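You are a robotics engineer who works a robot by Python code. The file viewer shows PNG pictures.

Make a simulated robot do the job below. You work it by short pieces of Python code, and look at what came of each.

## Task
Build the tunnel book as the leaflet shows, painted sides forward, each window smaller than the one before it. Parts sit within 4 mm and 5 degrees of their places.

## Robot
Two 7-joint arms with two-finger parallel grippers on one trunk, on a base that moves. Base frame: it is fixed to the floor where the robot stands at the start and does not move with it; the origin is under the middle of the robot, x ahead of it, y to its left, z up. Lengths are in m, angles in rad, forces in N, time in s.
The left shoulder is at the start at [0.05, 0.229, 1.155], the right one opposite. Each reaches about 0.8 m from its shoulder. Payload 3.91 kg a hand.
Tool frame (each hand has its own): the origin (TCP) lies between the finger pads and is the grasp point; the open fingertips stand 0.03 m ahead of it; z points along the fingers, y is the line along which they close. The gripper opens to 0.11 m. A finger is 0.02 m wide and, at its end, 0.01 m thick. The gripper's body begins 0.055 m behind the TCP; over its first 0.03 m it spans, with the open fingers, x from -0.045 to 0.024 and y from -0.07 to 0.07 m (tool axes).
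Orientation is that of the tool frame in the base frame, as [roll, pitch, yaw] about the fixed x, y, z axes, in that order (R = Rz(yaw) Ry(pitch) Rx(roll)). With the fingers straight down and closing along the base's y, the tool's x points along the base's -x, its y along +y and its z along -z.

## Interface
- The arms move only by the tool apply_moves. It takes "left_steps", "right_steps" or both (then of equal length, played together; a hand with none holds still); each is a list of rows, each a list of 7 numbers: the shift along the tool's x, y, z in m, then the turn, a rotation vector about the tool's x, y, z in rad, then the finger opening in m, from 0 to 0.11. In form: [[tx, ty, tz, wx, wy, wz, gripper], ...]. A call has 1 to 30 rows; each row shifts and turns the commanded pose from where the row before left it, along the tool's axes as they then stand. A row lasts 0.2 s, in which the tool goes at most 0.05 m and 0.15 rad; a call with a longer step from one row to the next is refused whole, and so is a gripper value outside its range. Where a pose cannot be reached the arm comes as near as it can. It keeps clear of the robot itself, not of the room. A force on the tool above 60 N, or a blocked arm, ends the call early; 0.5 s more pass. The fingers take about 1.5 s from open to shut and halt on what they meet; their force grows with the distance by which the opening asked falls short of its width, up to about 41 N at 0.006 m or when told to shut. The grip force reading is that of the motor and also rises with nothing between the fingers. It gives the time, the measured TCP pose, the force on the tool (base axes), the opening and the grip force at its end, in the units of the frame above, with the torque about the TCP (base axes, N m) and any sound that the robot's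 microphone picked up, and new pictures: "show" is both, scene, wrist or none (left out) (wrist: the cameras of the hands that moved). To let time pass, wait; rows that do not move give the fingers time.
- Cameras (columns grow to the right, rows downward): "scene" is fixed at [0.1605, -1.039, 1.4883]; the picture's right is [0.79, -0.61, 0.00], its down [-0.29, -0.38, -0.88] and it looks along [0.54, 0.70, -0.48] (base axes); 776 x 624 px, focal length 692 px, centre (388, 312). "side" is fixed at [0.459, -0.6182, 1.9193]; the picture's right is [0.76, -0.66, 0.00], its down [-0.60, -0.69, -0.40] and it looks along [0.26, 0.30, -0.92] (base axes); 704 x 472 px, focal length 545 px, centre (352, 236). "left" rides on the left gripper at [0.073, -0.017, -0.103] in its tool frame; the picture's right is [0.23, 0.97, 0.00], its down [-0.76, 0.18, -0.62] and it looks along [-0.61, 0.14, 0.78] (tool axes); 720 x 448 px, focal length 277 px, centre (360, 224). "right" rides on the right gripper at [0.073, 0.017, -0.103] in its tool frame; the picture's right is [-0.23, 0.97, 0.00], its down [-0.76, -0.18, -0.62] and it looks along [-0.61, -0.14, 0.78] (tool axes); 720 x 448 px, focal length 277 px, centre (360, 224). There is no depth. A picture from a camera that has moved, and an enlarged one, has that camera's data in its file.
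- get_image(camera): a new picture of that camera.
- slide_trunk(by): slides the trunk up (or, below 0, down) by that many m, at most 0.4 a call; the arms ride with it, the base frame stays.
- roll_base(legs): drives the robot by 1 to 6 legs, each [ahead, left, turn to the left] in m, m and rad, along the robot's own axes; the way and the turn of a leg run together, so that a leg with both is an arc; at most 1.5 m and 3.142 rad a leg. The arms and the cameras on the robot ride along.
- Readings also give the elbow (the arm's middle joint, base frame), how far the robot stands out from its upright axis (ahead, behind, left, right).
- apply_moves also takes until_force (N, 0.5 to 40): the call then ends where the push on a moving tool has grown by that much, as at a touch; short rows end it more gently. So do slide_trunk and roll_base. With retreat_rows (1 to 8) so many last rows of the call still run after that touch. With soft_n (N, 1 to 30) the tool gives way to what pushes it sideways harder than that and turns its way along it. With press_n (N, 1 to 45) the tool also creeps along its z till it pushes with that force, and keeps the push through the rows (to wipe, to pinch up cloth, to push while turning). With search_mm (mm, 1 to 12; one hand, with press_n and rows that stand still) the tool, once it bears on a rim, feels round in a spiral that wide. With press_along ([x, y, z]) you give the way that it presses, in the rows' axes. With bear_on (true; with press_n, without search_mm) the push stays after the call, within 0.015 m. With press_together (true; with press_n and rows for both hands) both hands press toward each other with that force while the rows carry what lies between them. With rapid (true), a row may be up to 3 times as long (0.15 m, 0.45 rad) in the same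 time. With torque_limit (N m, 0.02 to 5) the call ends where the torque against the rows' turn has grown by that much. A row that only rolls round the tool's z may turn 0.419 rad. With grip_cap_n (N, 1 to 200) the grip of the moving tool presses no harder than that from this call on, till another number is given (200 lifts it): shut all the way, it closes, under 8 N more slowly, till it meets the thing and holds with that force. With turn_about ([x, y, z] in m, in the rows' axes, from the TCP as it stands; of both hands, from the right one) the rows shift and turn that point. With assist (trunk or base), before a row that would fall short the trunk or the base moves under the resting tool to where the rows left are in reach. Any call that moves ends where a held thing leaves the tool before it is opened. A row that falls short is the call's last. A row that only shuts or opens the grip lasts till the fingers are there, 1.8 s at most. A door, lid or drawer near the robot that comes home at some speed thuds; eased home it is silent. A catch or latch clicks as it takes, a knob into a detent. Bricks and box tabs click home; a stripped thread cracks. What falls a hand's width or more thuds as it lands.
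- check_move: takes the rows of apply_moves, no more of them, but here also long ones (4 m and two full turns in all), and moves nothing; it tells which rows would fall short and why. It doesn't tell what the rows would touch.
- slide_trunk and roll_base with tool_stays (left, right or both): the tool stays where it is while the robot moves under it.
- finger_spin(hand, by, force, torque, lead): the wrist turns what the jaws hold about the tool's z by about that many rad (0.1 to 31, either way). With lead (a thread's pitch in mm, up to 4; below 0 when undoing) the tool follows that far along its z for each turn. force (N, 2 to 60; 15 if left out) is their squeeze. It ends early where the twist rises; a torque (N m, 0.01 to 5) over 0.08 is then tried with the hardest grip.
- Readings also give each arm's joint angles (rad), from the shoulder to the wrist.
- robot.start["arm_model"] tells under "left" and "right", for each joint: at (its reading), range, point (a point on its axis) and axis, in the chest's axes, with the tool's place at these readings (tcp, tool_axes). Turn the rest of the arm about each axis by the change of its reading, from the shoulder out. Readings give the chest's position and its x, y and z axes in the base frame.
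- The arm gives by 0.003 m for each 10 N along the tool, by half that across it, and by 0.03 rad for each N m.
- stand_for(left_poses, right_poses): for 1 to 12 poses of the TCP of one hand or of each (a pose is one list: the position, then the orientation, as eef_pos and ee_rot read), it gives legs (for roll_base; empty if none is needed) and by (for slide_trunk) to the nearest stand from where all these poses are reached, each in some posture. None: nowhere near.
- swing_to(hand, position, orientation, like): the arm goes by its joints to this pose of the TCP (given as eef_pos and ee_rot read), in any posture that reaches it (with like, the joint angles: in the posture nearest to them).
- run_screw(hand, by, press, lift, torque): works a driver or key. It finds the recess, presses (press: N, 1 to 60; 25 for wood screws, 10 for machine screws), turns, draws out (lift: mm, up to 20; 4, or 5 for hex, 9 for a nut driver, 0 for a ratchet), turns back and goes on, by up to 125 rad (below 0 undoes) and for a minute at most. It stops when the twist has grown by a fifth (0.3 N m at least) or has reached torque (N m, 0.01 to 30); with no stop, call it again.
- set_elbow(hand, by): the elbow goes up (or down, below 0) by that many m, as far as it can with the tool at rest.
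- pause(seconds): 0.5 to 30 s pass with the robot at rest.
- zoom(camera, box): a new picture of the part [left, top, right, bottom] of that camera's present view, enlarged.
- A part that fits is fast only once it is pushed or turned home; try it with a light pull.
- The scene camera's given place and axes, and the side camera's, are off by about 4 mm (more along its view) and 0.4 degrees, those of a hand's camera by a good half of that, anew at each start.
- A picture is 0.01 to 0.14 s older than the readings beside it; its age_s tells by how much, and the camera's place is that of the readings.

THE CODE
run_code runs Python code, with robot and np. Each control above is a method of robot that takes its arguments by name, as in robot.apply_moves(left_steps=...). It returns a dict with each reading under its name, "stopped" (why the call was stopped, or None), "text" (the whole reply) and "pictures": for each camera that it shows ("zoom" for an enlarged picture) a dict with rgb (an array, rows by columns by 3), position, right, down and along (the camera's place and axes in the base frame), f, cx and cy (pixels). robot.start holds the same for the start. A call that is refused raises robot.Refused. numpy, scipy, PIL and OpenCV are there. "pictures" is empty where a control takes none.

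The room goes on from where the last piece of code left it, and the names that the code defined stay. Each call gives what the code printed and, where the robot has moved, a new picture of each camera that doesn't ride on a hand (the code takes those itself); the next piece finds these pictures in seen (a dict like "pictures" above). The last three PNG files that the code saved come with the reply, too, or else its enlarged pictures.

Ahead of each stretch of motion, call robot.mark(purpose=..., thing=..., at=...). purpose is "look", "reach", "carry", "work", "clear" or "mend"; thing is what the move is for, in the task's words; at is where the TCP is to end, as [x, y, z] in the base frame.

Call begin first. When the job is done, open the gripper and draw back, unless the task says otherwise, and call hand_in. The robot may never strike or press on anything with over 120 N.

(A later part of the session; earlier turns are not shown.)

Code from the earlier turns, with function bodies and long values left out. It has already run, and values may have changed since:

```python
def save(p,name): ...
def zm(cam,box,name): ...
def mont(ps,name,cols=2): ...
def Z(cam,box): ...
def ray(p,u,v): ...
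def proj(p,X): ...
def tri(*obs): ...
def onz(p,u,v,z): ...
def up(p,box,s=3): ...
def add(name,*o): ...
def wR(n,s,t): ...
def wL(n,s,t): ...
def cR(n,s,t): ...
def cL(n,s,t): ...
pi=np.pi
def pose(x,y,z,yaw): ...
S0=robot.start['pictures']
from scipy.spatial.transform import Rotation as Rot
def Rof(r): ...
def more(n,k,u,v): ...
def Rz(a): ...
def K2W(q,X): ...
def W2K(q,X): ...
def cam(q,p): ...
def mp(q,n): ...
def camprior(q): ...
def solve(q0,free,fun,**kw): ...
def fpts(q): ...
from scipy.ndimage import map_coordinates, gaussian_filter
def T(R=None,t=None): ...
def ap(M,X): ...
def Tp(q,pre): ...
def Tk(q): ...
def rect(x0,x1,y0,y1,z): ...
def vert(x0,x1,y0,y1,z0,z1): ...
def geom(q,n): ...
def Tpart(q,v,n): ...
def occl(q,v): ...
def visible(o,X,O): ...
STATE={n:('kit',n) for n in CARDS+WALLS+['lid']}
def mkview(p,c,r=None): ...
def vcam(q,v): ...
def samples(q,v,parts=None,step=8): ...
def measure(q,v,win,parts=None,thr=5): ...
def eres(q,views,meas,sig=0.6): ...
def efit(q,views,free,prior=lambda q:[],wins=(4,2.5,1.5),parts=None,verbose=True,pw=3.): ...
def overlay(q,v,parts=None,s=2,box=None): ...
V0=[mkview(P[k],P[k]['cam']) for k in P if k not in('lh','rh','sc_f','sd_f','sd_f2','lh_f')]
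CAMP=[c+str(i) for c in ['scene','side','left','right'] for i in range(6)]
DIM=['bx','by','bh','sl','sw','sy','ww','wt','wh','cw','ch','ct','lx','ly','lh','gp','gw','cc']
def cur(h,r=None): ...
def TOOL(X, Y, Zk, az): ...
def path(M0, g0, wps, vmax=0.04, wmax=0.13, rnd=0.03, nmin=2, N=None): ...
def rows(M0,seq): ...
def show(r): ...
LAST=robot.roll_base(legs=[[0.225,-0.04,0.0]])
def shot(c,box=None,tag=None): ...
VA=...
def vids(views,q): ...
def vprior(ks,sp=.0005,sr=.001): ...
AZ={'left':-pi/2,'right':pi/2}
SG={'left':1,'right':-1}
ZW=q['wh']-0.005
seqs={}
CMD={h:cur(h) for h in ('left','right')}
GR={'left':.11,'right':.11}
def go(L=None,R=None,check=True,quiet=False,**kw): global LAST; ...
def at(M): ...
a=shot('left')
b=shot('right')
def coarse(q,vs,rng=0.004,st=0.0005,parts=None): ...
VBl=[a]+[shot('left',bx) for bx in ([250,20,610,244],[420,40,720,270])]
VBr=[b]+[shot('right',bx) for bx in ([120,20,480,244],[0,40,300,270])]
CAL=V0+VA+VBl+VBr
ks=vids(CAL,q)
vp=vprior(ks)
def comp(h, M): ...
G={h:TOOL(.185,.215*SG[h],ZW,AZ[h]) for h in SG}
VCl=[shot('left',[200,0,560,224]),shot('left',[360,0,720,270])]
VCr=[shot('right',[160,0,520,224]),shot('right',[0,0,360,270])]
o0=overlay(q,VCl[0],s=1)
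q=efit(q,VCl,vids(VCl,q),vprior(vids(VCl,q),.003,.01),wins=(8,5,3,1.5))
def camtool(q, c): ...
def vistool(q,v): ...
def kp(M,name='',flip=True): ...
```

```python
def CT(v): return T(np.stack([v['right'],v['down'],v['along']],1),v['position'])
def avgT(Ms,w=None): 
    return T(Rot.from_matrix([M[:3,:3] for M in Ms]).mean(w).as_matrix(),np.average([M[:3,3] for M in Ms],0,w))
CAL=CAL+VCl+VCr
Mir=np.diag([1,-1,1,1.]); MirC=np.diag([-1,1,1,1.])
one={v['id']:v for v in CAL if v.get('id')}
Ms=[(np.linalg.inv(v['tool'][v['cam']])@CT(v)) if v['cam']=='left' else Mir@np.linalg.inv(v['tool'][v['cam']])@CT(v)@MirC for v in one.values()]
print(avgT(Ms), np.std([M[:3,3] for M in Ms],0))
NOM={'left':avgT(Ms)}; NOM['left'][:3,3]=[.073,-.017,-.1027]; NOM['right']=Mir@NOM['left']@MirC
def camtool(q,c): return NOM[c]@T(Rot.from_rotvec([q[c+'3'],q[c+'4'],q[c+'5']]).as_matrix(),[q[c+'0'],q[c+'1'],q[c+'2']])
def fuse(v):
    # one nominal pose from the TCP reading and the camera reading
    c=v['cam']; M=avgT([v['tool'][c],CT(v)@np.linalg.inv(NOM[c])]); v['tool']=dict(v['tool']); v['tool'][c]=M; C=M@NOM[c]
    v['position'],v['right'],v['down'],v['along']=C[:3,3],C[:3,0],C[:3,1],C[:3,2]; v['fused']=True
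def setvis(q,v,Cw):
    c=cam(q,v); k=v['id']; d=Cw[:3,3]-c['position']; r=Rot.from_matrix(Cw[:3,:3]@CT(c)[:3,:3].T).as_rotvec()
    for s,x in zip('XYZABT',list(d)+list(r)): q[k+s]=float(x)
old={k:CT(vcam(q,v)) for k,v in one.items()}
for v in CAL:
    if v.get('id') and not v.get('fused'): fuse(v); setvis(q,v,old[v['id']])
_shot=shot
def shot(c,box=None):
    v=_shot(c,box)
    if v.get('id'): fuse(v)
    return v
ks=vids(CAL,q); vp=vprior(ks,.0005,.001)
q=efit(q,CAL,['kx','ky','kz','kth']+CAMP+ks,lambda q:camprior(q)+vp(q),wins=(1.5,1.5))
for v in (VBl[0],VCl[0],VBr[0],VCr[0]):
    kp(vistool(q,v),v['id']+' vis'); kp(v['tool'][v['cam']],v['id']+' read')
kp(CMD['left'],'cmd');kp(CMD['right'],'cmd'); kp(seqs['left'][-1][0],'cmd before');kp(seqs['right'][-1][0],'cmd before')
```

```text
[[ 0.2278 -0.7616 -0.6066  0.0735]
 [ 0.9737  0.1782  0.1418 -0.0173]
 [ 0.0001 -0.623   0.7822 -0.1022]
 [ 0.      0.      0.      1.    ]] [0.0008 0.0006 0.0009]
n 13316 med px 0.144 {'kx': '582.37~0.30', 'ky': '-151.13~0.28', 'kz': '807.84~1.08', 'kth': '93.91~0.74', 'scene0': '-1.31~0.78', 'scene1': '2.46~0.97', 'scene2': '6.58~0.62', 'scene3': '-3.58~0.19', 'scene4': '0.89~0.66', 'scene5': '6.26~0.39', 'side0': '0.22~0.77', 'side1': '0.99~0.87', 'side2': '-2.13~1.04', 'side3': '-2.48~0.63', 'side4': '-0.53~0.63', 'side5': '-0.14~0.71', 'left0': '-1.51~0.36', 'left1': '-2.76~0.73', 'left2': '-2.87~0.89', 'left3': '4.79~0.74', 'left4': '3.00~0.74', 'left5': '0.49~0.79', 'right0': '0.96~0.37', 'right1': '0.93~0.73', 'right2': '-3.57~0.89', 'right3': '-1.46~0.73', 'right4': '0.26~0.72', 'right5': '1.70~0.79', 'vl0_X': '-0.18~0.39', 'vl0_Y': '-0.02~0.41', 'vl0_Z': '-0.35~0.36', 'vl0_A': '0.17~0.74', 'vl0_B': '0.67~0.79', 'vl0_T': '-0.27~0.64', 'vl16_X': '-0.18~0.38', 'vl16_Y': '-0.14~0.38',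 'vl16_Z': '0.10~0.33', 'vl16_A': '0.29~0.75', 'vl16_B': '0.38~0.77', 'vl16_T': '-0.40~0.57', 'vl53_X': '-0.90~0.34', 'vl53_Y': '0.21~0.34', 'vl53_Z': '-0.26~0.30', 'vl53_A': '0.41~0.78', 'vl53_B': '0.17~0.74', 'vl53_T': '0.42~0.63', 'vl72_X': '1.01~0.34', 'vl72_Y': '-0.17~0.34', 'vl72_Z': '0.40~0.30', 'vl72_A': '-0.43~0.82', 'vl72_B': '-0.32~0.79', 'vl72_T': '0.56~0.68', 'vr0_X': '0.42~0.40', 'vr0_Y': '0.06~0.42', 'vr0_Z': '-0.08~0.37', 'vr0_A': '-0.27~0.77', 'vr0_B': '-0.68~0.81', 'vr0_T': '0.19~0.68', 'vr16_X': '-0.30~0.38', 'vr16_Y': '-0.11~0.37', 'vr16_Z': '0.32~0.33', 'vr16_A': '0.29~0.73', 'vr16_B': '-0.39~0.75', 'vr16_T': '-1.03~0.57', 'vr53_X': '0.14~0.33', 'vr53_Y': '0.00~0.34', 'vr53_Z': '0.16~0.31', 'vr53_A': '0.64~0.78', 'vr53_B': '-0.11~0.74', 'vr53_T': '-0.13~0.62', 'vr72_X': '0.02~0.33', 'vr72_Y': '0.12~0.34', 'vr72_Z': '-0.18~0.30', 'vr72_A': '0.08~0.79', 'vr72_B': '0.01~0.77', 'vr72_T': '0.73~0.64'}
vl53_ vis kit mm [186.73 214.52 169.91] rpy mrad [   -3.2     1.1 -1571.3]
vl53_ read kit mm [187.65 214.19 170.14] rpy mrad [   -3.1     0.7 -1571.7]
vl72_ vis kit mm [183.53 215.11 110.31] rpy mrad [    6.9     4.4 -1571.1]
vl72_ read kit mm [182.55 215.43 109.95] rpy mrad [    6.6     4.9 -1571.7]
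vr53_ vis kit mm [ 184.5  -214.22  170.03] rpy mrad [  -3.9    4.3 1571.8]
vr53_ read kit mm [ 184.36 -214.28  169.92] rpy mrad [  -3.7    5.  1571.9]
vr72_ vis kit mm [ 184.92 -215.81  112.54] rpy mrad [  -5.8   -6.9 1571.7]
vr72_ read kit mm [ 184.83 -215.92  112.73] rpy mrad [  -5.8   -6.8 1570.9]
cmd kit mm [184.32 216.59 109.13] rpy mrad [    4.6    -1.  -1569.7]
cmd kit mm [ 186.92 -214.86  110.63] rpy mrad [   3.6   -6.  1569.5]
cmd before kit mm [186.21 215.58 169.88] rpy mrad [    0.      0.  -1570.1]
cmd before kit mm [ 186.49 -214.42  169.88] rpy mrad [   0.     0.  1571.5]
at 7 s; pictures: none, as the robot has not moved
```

```python
def compv(h,m,M,gain=1.):
    C=CMD[h]; rv=Rot.from_matrix(M[:3,:3]@m[:3,:3].T).as_rotvec()*gain
    return T(Rot.from_rotvec(rv).as_matrix()@C[:3,:3],C[:3,3]+M[:3,3]-m[:3,3])
tl_=compv('left',vistool(q,VCl[0]),TOOL(.185,.215,.1103,AZ['left']),.7)
tr_=compv('right',vistool(q,VCr[0]),TOOL(.185,-.2155,.1125,AZ['right']),.7)
go([(tl_,.018),(tl_,.014),(tl_,0.),(tl_,0.)],[(tr_,.018),(tr_,.014),(tr_,0.),(tr_,0.)])
VDl=[shot('left',[200,0,560,224]),shot('left',[360,0,720,270])]; VDr=[shot('right',[160,0,520,224]),shot('right',[0,0,360,270])]
def locate(vs,parts=None,extra=[],prior=lambda q:[],wins=(4,2.5,1.5),rng=.002,docoarse=True):
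    global q
    hv=[v for v in vs if v.get('id')]
    if docoarse:
        for k in {v['id'] for v in hv}: coarse(q,[v for v in hv if v['id']==k],rng=rng,parts=parts)
    ks=vids(vs,q); vp=vprior(ks,.001,.002)
    q=efit(q,vs,ks+extra,lambda q:vp(q)+list(prior(q)),wins=wins,parts=parts)
for vs,n in ((VDl,'wL'),(VDr,'wR')):
    locate(vs); kp(vistool(q,vs[0]),'vis')
mont([overlay(q,VDl[0],s=1),overlay(q,VDr[0],s=1)],'a.png')
```

```text
t 8.5 stopped None
  left kit mm [184.39 215.89 110.26] rpy [ 0.0026 -0.001  -1.5709] F [-0.7, -0.3, -0.2] M [0.02, 0.01, 0.01] grip 0.0083 40.6 q [ 1.67  0.45 -1.87  1.45 -1.44  1.33 -0.52]
  right kit mm [ 185.17 -215.18  111.56] rpy [-0.0006  0.      1.5701] F [1.1, 0.0, 0.6] M [-0.03, -0.01, 0.0] grip 0.0083 41.3 q [-1.15  2.56  0.62  1.27 -0.95  1.06 -1.31]
   ["left joints allow a turn about the tool's z of: [2.443, -3.491]", "right joints allow a turn about the tool's z of: [0.0, 0.0]", 'trunk travel left (down, up): [-0.375, 0.128]', 'robot x, y, heading: [0.2253, -0.044, 0.011]', 'chest position: [0.2268, -0.0403, 1.1527]']
coarse vl85_ [1. 0. 0.]
n 499 med px 0.184 {'vl85_X': '1.18~0.10', 'vl85_Y': '-0.19~0.15', 'vl85_Z': '0.25~0.18', 'vl85_A': '-0.33~1.01', 'vl85_B': '0.80~0.91', 'vl85_T': '0.49~0.63'}
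vis kit mm [185.28 215.48 110.41] rpy mrad [    0.6    -2.1 -1570.7]
coarse vr85_ [0.5 0.  1. ]
n 526 med px 0.406 {'vr85_X': '0.67~0.13', 'vr85_Y': '0.15~0.17', 'vr85_Z': '1.01~0.25', 'vr85_A': '0.47~1.04', 'vr85_B': '0.57~1.18', 'vr85_T': '0.09~0.66'}
vis kit mm [ 185.37 -214.84  112.97] rpy mrad [   0.4   -0.1 1571.4]
at 8 s; pictures: scene, side, a.png
```

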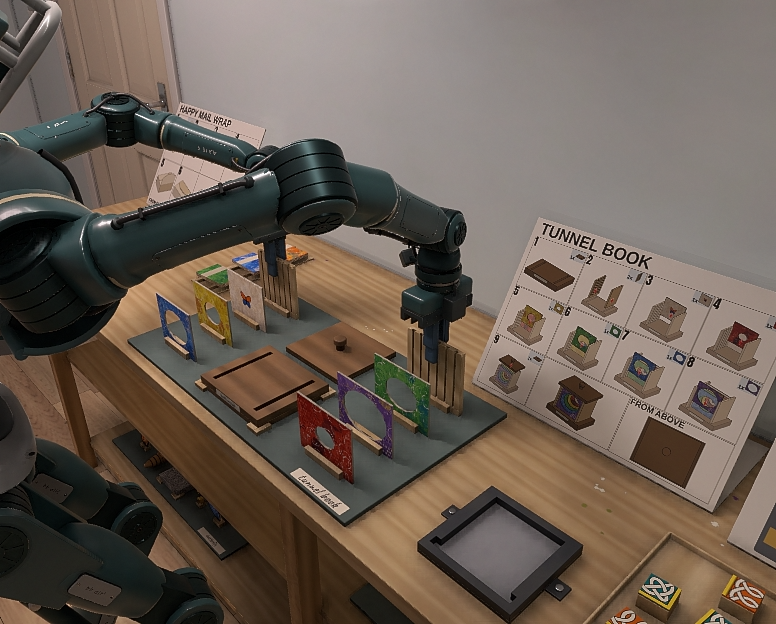

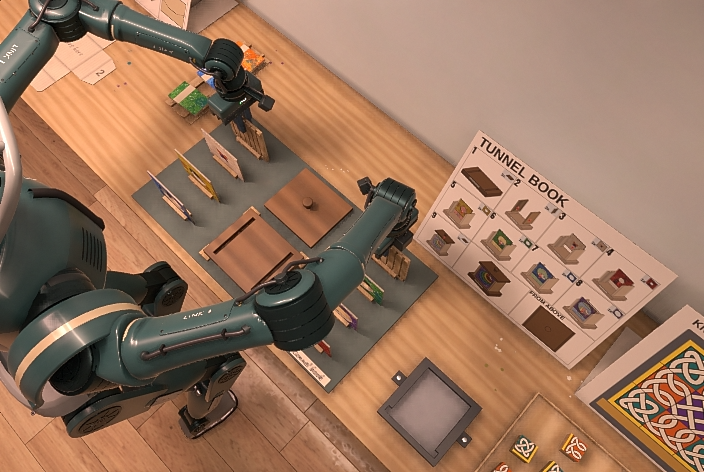

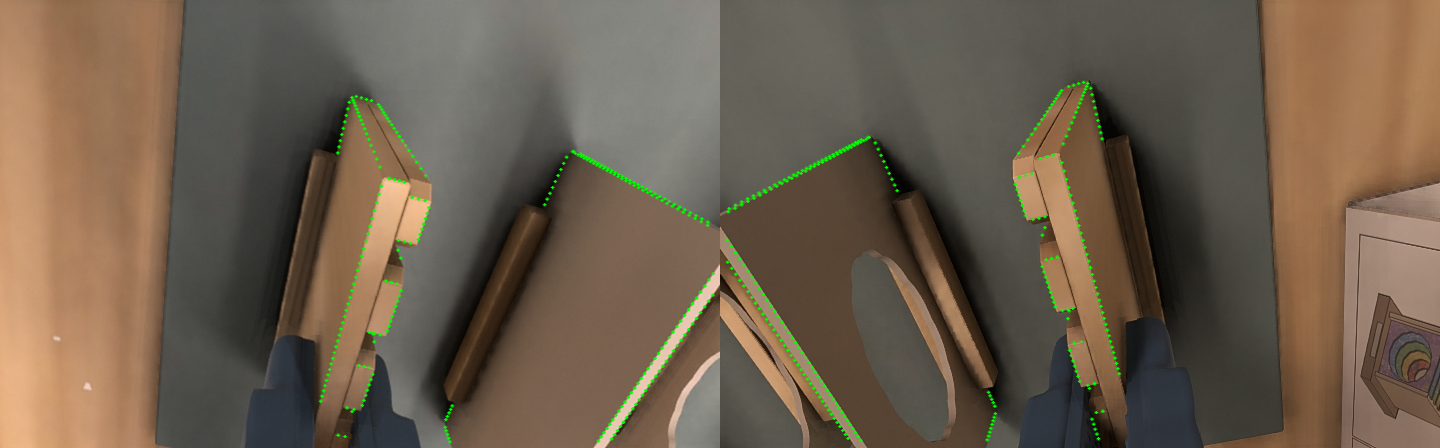

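```python
FL=T(np.diag([1,-1,-1.]))
def setp(q,pre,M):
    yaw=np.arctan2(M[1,0],M[0,0]); rv=Rot.from_matrix(Rz(-yaw)@M[:3,:3]).as_rotvec()
    yaw+=rv[2]; rv=Rot.from_matrix(Rz(-yaw)@M[:3,:3]).as_rotvec()
    for s,x in zip('XYZABT',list(M[:3,3])+[rv[0],rv[1],yaw]): q[pre+s]=float(x)
def Tpart(q,v,n):
    if n=='base': return Tk(q)@Tp(q,'base')
    kind,pre=v['state'][n]
    if kind=='kit': return Tk(q)@Tp(q,pre)
    if v['cam']==kind: return vistool(q,v)@FL@Tp(q,pre)
    k=v.get('hid',{}).get(kind)
    if k is not None and k['id']+'X' in q: return vistool(q,k)@FL@Tp(q,pre)
    return v['tool'][kind]@FL@Tp(q,pre)
def hold(h,n,v):
    setp(q,'h'+n,np.linalg.inv(vistool(q,v)@FL)@Tk(q)@Tp(q,n)); STATE[n]=(h,'h'+n)
    print('in hand',n,{s:round(q['h'+n+s]*1000,2) for s in 'XYZABT'})
hold('left','wL',VDl[0]); hold('right','wR',VDr[0])
def TOOLP(n,X,Y,Zk,yaw,A=0,B=0):
    # tool pose that puts held part n at this kit pose
    return Tk(q)@T(Rot.from_rotvec([A,B,0]).as_matrix()@Rz(yaw),[X,Y,Zk])@np.linalg.inv(FL@Tp(q,'h'+n))
def lifted(h,dz): M=CMD[h].copy(); M[2,3]+=dz; return M
SY=0.0605
Lp=path(CMD['left'],0,[(lifted('left',.055),0),(TOOLP('wL',.178,.10,.068,.55),0),(TOOLP('wL',.01,SY,.06,pi/2),0),(TOOLP('wL',0,SY,.027,pi/2),0)],vmax=.03,wmax=.13,rnd=.025)
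Rp=path(CMD['right'],0,[(lifted('right',.05),0)],N=5); Rp+= [Rp[-1]]*(len(Lp)-len(Rp))
for M,g in Lp[:8]: kp(M@FL@Tp(q,'hwL'),flip=False)
print(len(Lp))
robot.mark(purpose='carry',thing='left side wall',at=at(Lp[-1][0]))
go(Lp,Rp)
a=shot('left'); s1=shot('scene',[185,290,345,420])
mont([overlay(q,a,s=1),overlay(q,s1,s=1)],'a.png')
```

```text
in hand wL {'X': 0.24, 'Y': -0.34, 'Z': -110.41, 'A': 2.11, 'B': 0.59, 'T': 1570.66}
in hand wR {'X': -0.17, 'Y': 0.32, 'Z': -112.97, 'A': -0.09, 'B': -0.45, 'T': -1571.4}
 kit mm [185.41 215.78   8.49] rpy mrad [-2.   0.9  1.2]
 kit mm [185.41 215.71  30.39] rpy mrad [-2.   0.9  1.6]
 kit mm [184.88 207.38  50.39] rpy mrad [-1.8  0.8 41. ]
 kit mm [183.49 185.69  57.43] rpy mrad [ -1.4   0.7 143.8]
 kit mm [181.85 160.01  60.6 ] rpy mrad [ -1.    0.6 265.5]
 kit mm [180.21 134.34  63.76] rpy mrad [ -0.5   0.4 387.1]
 kit mm [176.82 110.67  66.54] rpy mrad [ -0.2   0.1 508.8]
 kit mm [164.4   97.28  67.29] rpy mrad [ -0.    0.  630.5]
18
t 12.4 stopped None
  left kit mm [ -2.21  62.51 139.46] rpy [-0.0006 -0.002  -0.0029] F [-0.1, 1.0, -0.5] M [0.01, -0.01, -0.01] grip 0.0083 41.5 q [ 1.86  0.07 -1.9   1.81 -1.34  1.21  1.74]
  right kit mm [ 185.09 -214.97  160.96] rpy [0.0016 0.     1.5701] F [0.2, 0.5, -0.2] M [-0.02, -0.02, -0.01] grip 0.0083 40.7 q [-1.06  2.56  0.63  1.28 -0.92  1.15 -1.31]
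   ["left joints allow a turn about the tool's z of: [4.712, -1.745]", "right joints allow a turn about the tool's z of: [4.189, -1.745]", 'trunk travel left (down, up): [-0.375, 0.128]', 'robot x, y, heading: [0.2253, -0.044, 0.011]', 'chest position: [0.2293, -0.0407, 1.1542]']
at 12 s; pictures: scene, side, a.png
```

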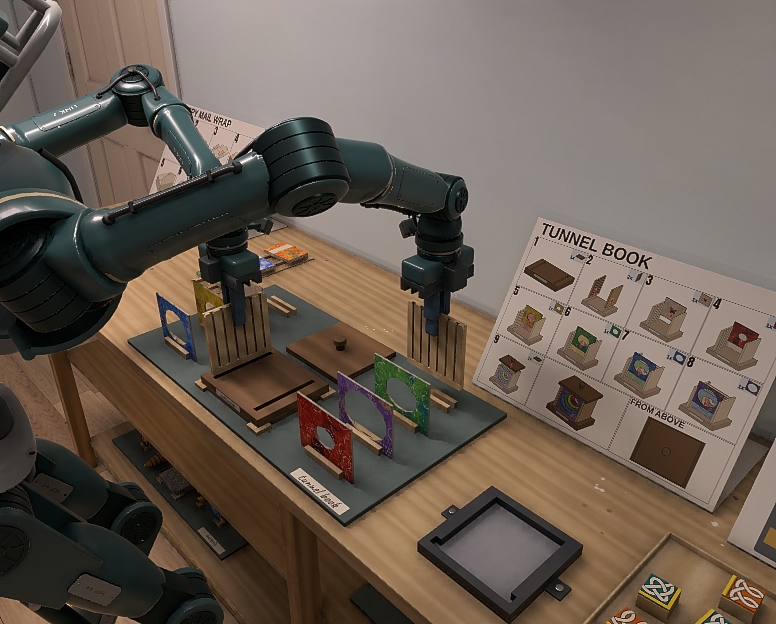

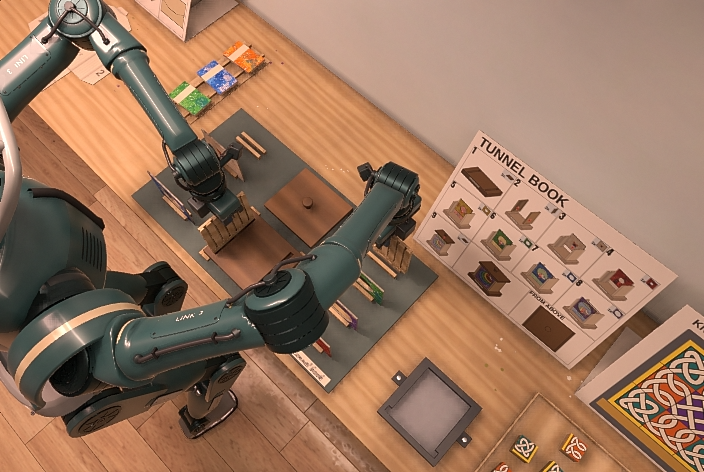

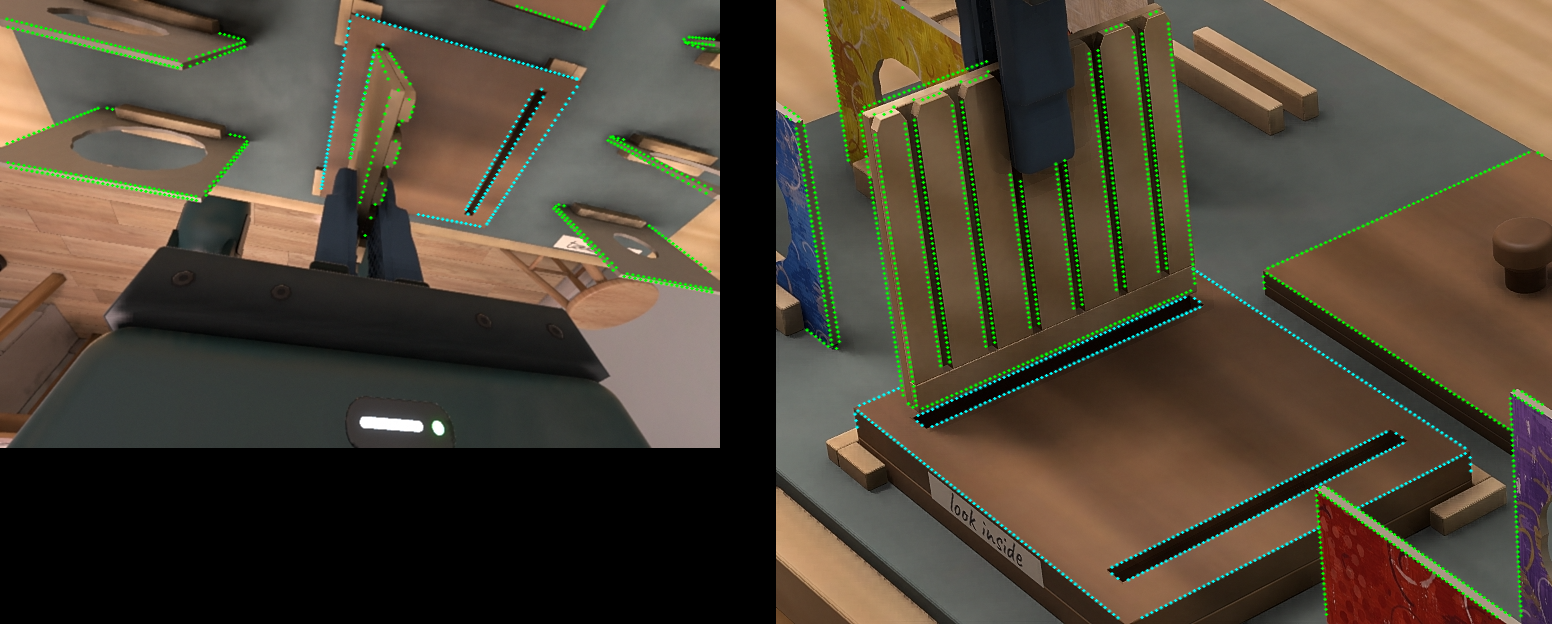

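```python
FIX={'scene':V0[0],'side':V0[1]}
def fixbox(c,Xk,w):
    p=dict(S0[c]);p['cam']=c; u=proj(cam(q,p),K2W(q,Xk)); H,W=S0[c]['rgb'].shape[:2]; h=w*H/W
    return [u[0]-w/2,u[1]-h/2,u[0]+w/2,u[1]+h/2]
HB={'left':[[290,0,530,150],[0,0,400,250],[320,0,720,250]],'right':[[190,0,430,150],[320,0,720,250],[0,0,400,250]]}
def gauge(h,n,Xk,fixed=('scene','side'),inhand=True,rng=.002,showit=True):
    global q
    hv=[shot(h,b) for b in HB[h]]
    fv=[shot(c,fixbox(c,Xk,{'scene':150,'side':125}[c])) for c in fixed]
    for v in fv: v['hid']={h:hv[0]}
    others=[m for m in ['base']+list(STATE) if m=='base' or STATE[m][0]=='kit']
    coarse(q,hv[1:],rng=rng,parts=others)
    ks=vids(hv,q); vp=vprior(ks,.001,.002)
    q=efit(q,hv,ks,vp,wins=(4,2.5),parts=others,verbose=False)
    if n is not None:
        hk=['h'+n+s for s in 'XYZABT'] if inhand else []; q0=dict(q)
        hp=lambda q:[(q[k]-q0[k])/(.0007 if k[-1] in 'XYZ' else .005) for k in hk]
        q=efit(q,hv+fv,ks+hk,lambda q:vp(q)+hp(q),wins=(3,2,1.5),parts=others+[n])
        kp(Tpart(q,hv[0],n),n,flip=False)
    else: q=efit(q,hv,ks,vp,wins=(1.5,),parts=others)
    kp(vistool(q,hv[0]),'tool vis'); kp(hv[0]['tool'][h],'tool read'); kp(CMD[h],'tool cmd')
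    if showit: mont([overlay(q,v,s=1) for v in hv[:2]+fv],'a.png')
    return hv,fv
hv,fv=gauge('left','wL',[0,SY,.05])
```

```text
coarse vl124_ [0.5 0.5 0. ]
n 2420 med px 0.169 {'vl124_X': '0.48~0.13', 'vl124_Y': '0.46~0.17', 'vl124_Z': '-0.39~0.10', 'vl124_A': '0.33~0.61', 'vl124_B': '-0.57~0.69', 'vl124_T': '1.16~0.28', 'hwLX': '0.28~0.07', 'hwLY': '-0.24~0.07', 'hwLZ': '-110.66~0.14', 'hwLA': '1.96~0.84', 'hwLB': '-0.50~0.70', 'hwLT': '1569.74~1.13'}
wL kit mm [-1.08 61.7  27.65] rpy mrad [  -0.1    0.7 1569. ]
tool vis kit mm [ -1.58  62.08 138.31] rpy mrad [-1.2 -2.  -0.7]
tool read kit mm [ -2.18  61.73 138.75] rpy mrad [-1.5 -1.4 -1.9]
tool cmd kit mm [ -0.48  60.78 137.41] rpy mrad [ 0.6 -2.1  0.1]
at 12 s; pictures: a.png
```

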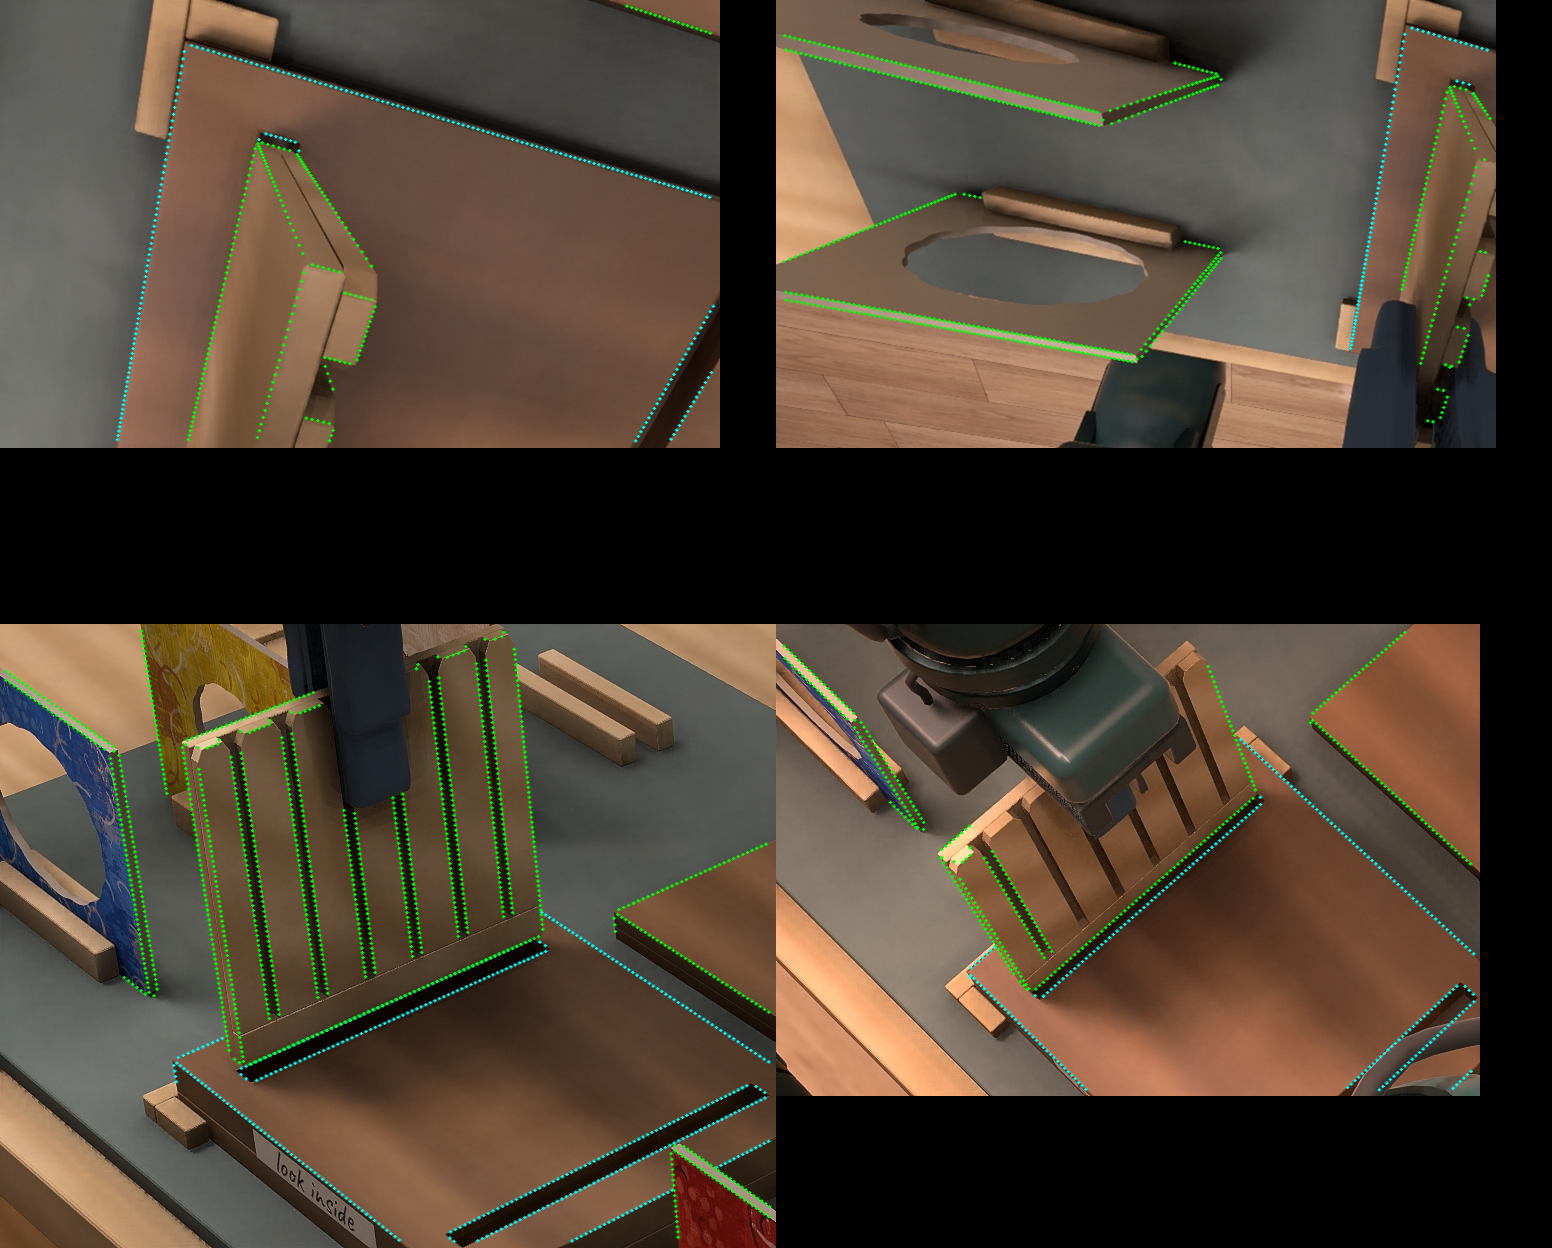

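```python
tg=compv('left',vistool(q,hv[0]),TOOLP('wL',0,SY,.0232,pi/2),.8)
go(L=path(CMD['left'],0,[(tg,0)],N=2))
hv,fv=gauge('left','wL',[0,SY,.05])
```

```text
t 13.2 stopped None
  left kit mm [ -1.11  58.29 135.16] rpy [-0.0016 -0.002  -0.0029] F [0.9, 0.4, -0.7] M [-0.01, -0.03, -0.01] grip 0.0083 40.9 q [ 1.86  0.06 -1.9   1.8  -1.35  1.21  1.74]
  right kit mm [ 185.09 -214.97  160.96] rpy [0.0016 0.     1.5701] F [0.5, 0.0, -0.8] M [0.02, -0.01, -0.01] grip 0.0083 40.8 q [-1.06  2.56  0.63  1.28 -0.92  1.15 -1.31]
   ["left joints allow a turn about the tool's z of: [4.712, -1.745]", 'trunk travel left (down, up): [-0.375, 0.128]', 'robot x, y, heading: [0.2253, -0.044, 0.011]', 'chest position: [0.2293, -0.0407, 1.1542]']
coarse vl132_ [1.  0.5 0. ]
n 2466 med px 0.171 {'vl132_X': '0.78~0.12', 'vl132_Y': '0.96~0.15', 'vl132_Z': '-0.48~0.09', 'vl132_A': '0.35~0.59', 'vl132_B': '-0.25~0.65', 'vl132_T': '1.91~0.27', 'hwLX': '0.29~0.07', 'hwLY': '-0.06~0.06', 'hwLZ': '-110.58~0.13', 'hwLA': '1.76~0.81', 'hwLB': '-1.84~0.68', 'hwLT': '1569.67~1.12'}
wL kit mm [-0.06 59.5  23.98] rpy mrad [  -0.3   -0.7 1568. ]
tool vis kit mm [ -0.57  59.7  134.56] rpy mrad [-1.2 -2.  -1.6]
tool read kit mm [ -1.5   58.93 135.06] rpy mrad [-1.5 -1.8 -3.5]
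tool cmd kit mm [  0.61  59.5  132.96] rpy mrad [ 1.2 -2.1  1.5]
at 13 s; pictures: scene, side, a.png
```

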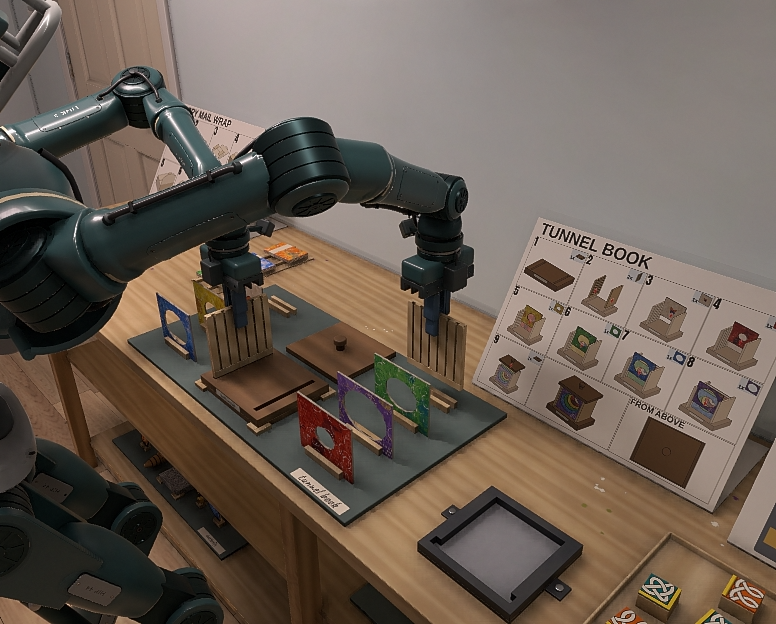

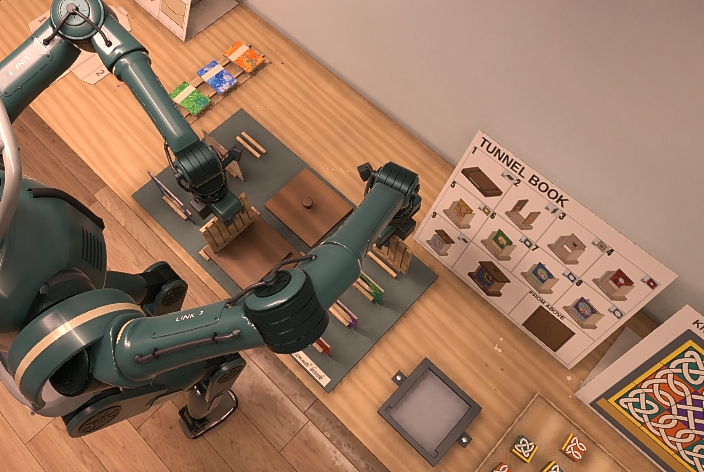

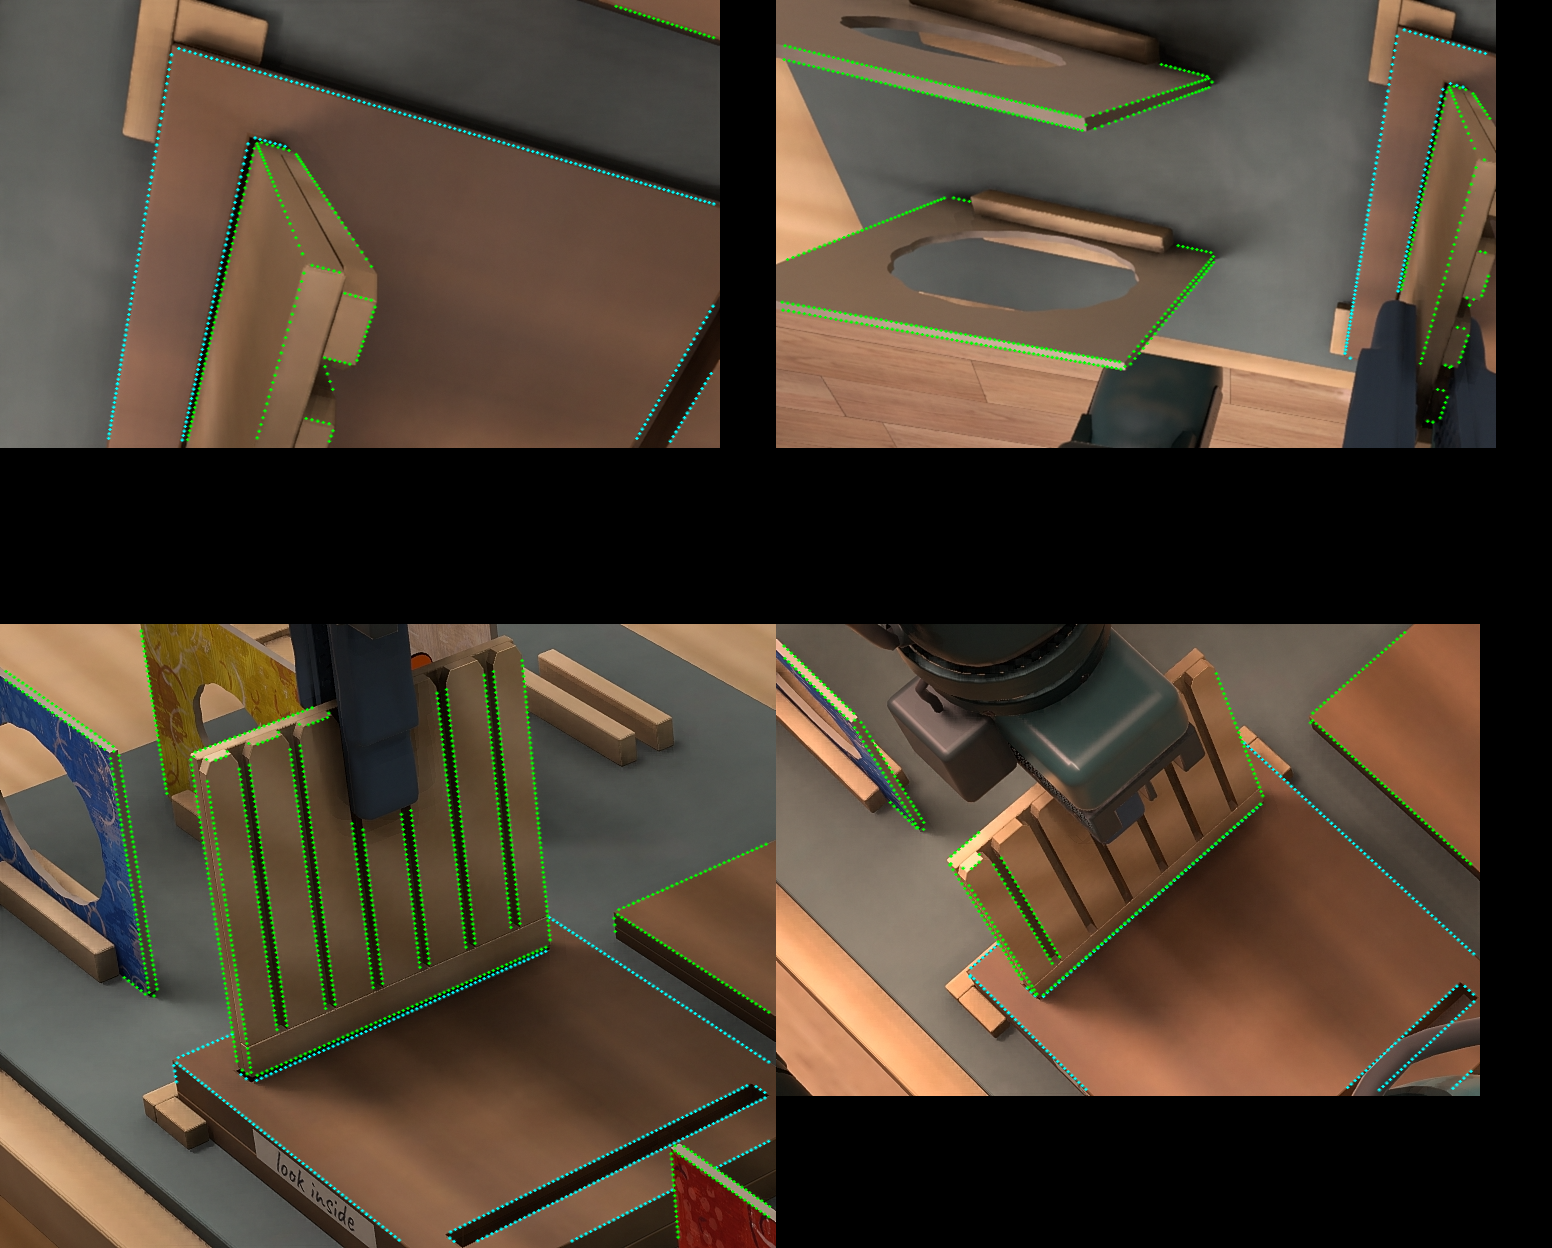

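```python
tg=compv('left',vistool(q,hv[0]),TOOLP('wL',0,SY,.0232,pi/2),.8)
def dz(M,d): M=M.copy(); M[2,3]+=d; return M
robot.mark(purpose='carry',thing='left side wall',at=at(dz(tg,-.012)))
go(L=[(tg,0),(dz(tg,-.001),0),(dz(tg,-.003),0),(dz(tg,-.005),0),(dz(tg,-.008),0),(dz(tg,-.011),0)],until_force=5)
hv,fv=gauge('left','wL',[0,SY,.05])
```

```text
t 14.7 stopped stopped in row 5 (left hand): the force on the tool changed by as much as was asked; the commanded pose now lies on the row's line, as far along as the tool got
  left kit mm [ -1.18  60.71 132.46] rpy [-0.0006 -0.004   0.0071] F [0.6, -0.1, -0.7] M [-0.02, -0.02, 0.0] grip 0.0083 41.4 q [ 1.85  0.06 -1.91  1.8  -1.36  1.2   1.74]
  right kit mm [ 185.09 -214.97  160.86] rpy [0.0016 0.     1.5701] F [0.2, 1.2, -1.2] M [0.04, -0.01, 0.01] grip 0.0083 41.9 q [-1.06  2.56  0.63  1.28 -0.92  1.15 -1.31]
   ["left joints allow a turn about the tool's z of: [4.712, -1.745]", 'trunk travel left (down, up): [-0.374, 0.129]', 'robot x, y, heading: [0.2253, -0.044, 0.011]', 'chest position: [0.2294, -0.0406, 1.1542]', "stopped in row 5 (left hand): the force on the tool changed by as much as was asked; the commanded pose now lies on the row's line, as far along as the tool got"]
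coarse vl147_ [0.5 1.  0. ]
n 2232 med px 0.175 {'vl147_X': '0.76~0.12', 'vl147_Y': '1.02~0.17', 'vl147_Z': '-0.09~0.10', 'vl147_A': '-0.88~0.63', 'vl147_B': '1.35~0.68', 'vl147_T': '0.72~0.29', 'hwLX': '0.29~0.18', 'hwLY': '-0.23~0.31', 'hwLZ': '-110.65~0.15', 'hwLA': '1.91~1.52', 'hwLB': '-0.93~2.46', 'hwLT': '1569.63~1.33'}
wL kit mm [ 0.16 60.75 21.1 ] rpy mrad [   0.1    0.3 1576.7]
tool vis kit mm [ -0.34  61.11 131.75] rpy mrad [-1.3 -1.8  7. ]
tool read kit mm [ -1.06  60.3  131.72] rpy mrad [-0.5 -3.3  6.3]
tool cmd kit mm [ -1.18  60.71 132.46] rpy mrad [-0.6 -4.   7.1]
at 15 s; pictures: scene, side, a.png
```

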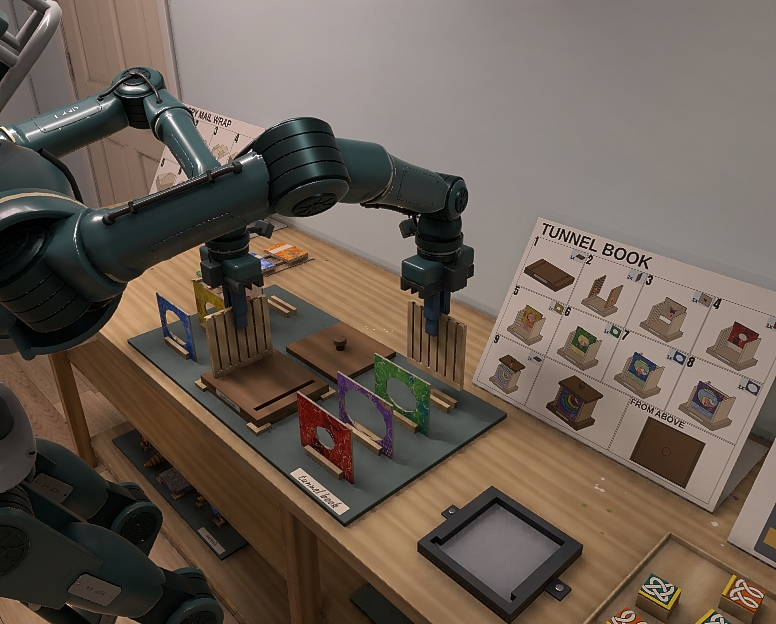

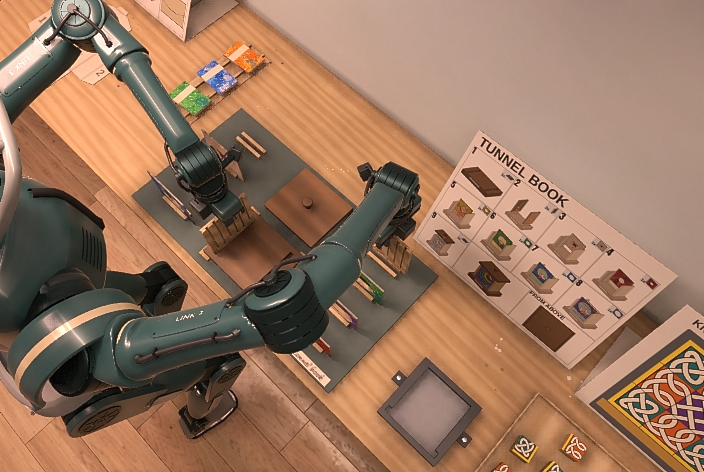

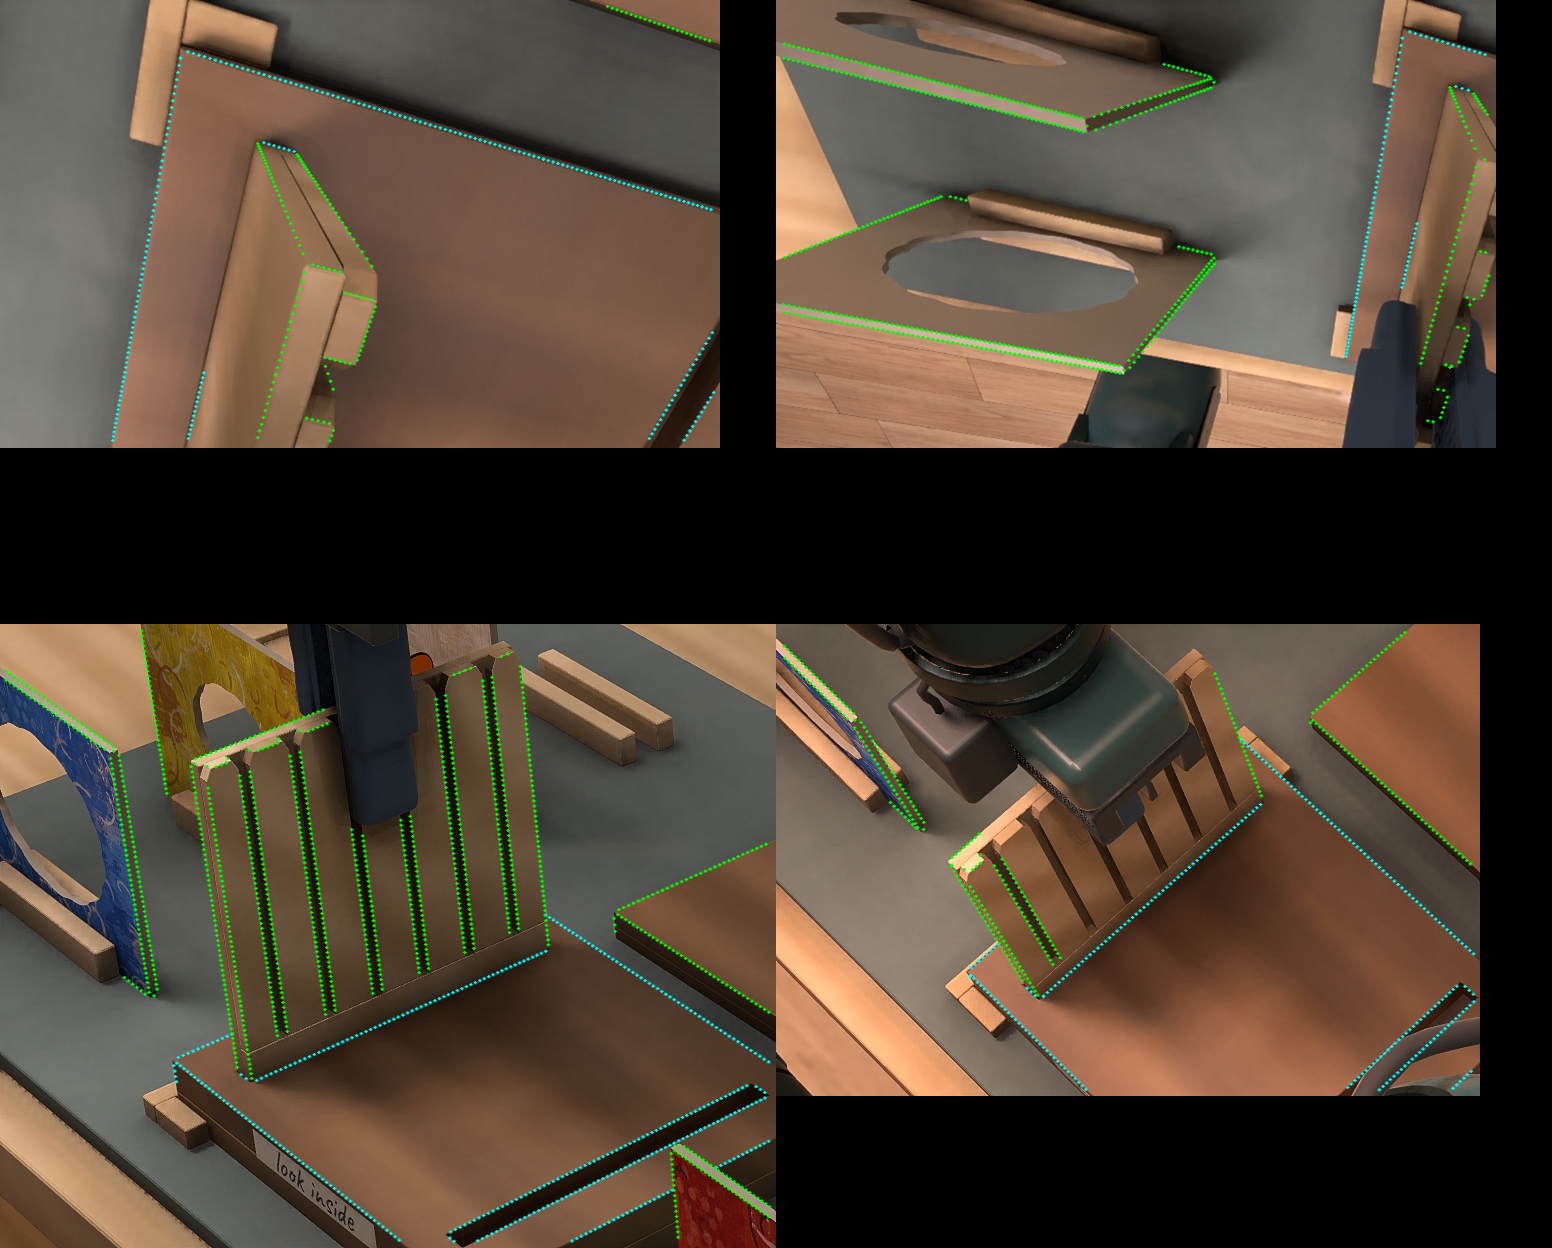

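```python
def nudge(h,dX=0,dY=0,dZ=0,dT=0,M=None):
    M=(CMD[h] if M is None else M).copy(); M[:3,3]+=Rz(q['kth'])@[dX,dY,dZ]; M[:3,:3]=Rz(dT)@M[:3,:3]; return M
robot.mark(purpose='work',thing='left side wall',at=at(dz(CMD['left'],-.011)))
sq=[(nudge('left',dX=-.0001*k/4,dY=-.0003*k/4,dT=-.007*k/4),0) for k in (1,2,3,4,4,4,4,4)]
go(L=sq,press_n=3); CMD['left']=cur('left')
hv,fv=gauge('left','wL',[0,SY,.05])
```

```text
t 16.7 stopped None
  left kit mm [ -1.04  60.09 126.46] rpy [-0.0006 -0.002  -0.0039] F [0.4, 0.8, -1.8] M [0.05, 0.04, 0.02] grip 0.0083 40.8 q [ 1.84  0.06 -1.92  1.8  -1.37  1.2   1.74]
  right kit mm [ 185.1  -214.87  160.96] rpy [0.0016 0.     1.5701] F [0.1, -0.1, -0.4] M [-0.01, -0.02, -0.02] grip 0.0083 41.3 q [-1.06  2.56  0.63  1.28 -0.92  1.15 -1.31]
   ["left joints allow a turn about the tool's z of: [4.712, -1.745]", 'trunk travel left (down, up): [-0.374, 0.129]', 'robot x, y, heading: [0.2253, -0.044, 0.011]', 'chest position: [0.2293, -0.0406, 1.1542]']
coarse vl167_ [1.  0.5 0. ]
n 2257 med px 0.178 {'vl167_X': '0.84~0.12', 'vl167_Y': '0.77~0.16', 'vl167_Z': '-0.01~0.10', 'vl167_A': '-0.07~0.62', 'vl167_B': '-0.29~0.68', 'vl167_T': '1.34~0.29', 'hwLX': '0.21~0.18', 'hwLY': '-0.29~0.31', 'hwLZ': '-110.59~0.15', 'hwLA': '2.45~1.52', 'hwLB': '-0.11~2.48', 'hwLT': '1569.92~1.36'}
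wL kit mm [ 0.23 60.47 15.7 ] rpy mrad [   0.6    0.8 1567.1]
tool vis kit mm [ -0.19  60.86 126.29] rpy mrad [-0.9 -1.9 -2.9]
tool read kit mm [ -1.15  60.28 126.33] rpy mrad [-0.8 -1.6 -4.2]
tool cmd kit mm [ -1.04  60.09 126.46] rpy mrad [-0.6 -2.  -3.9]
at 17 s; pictures: scene, side, a.png
```

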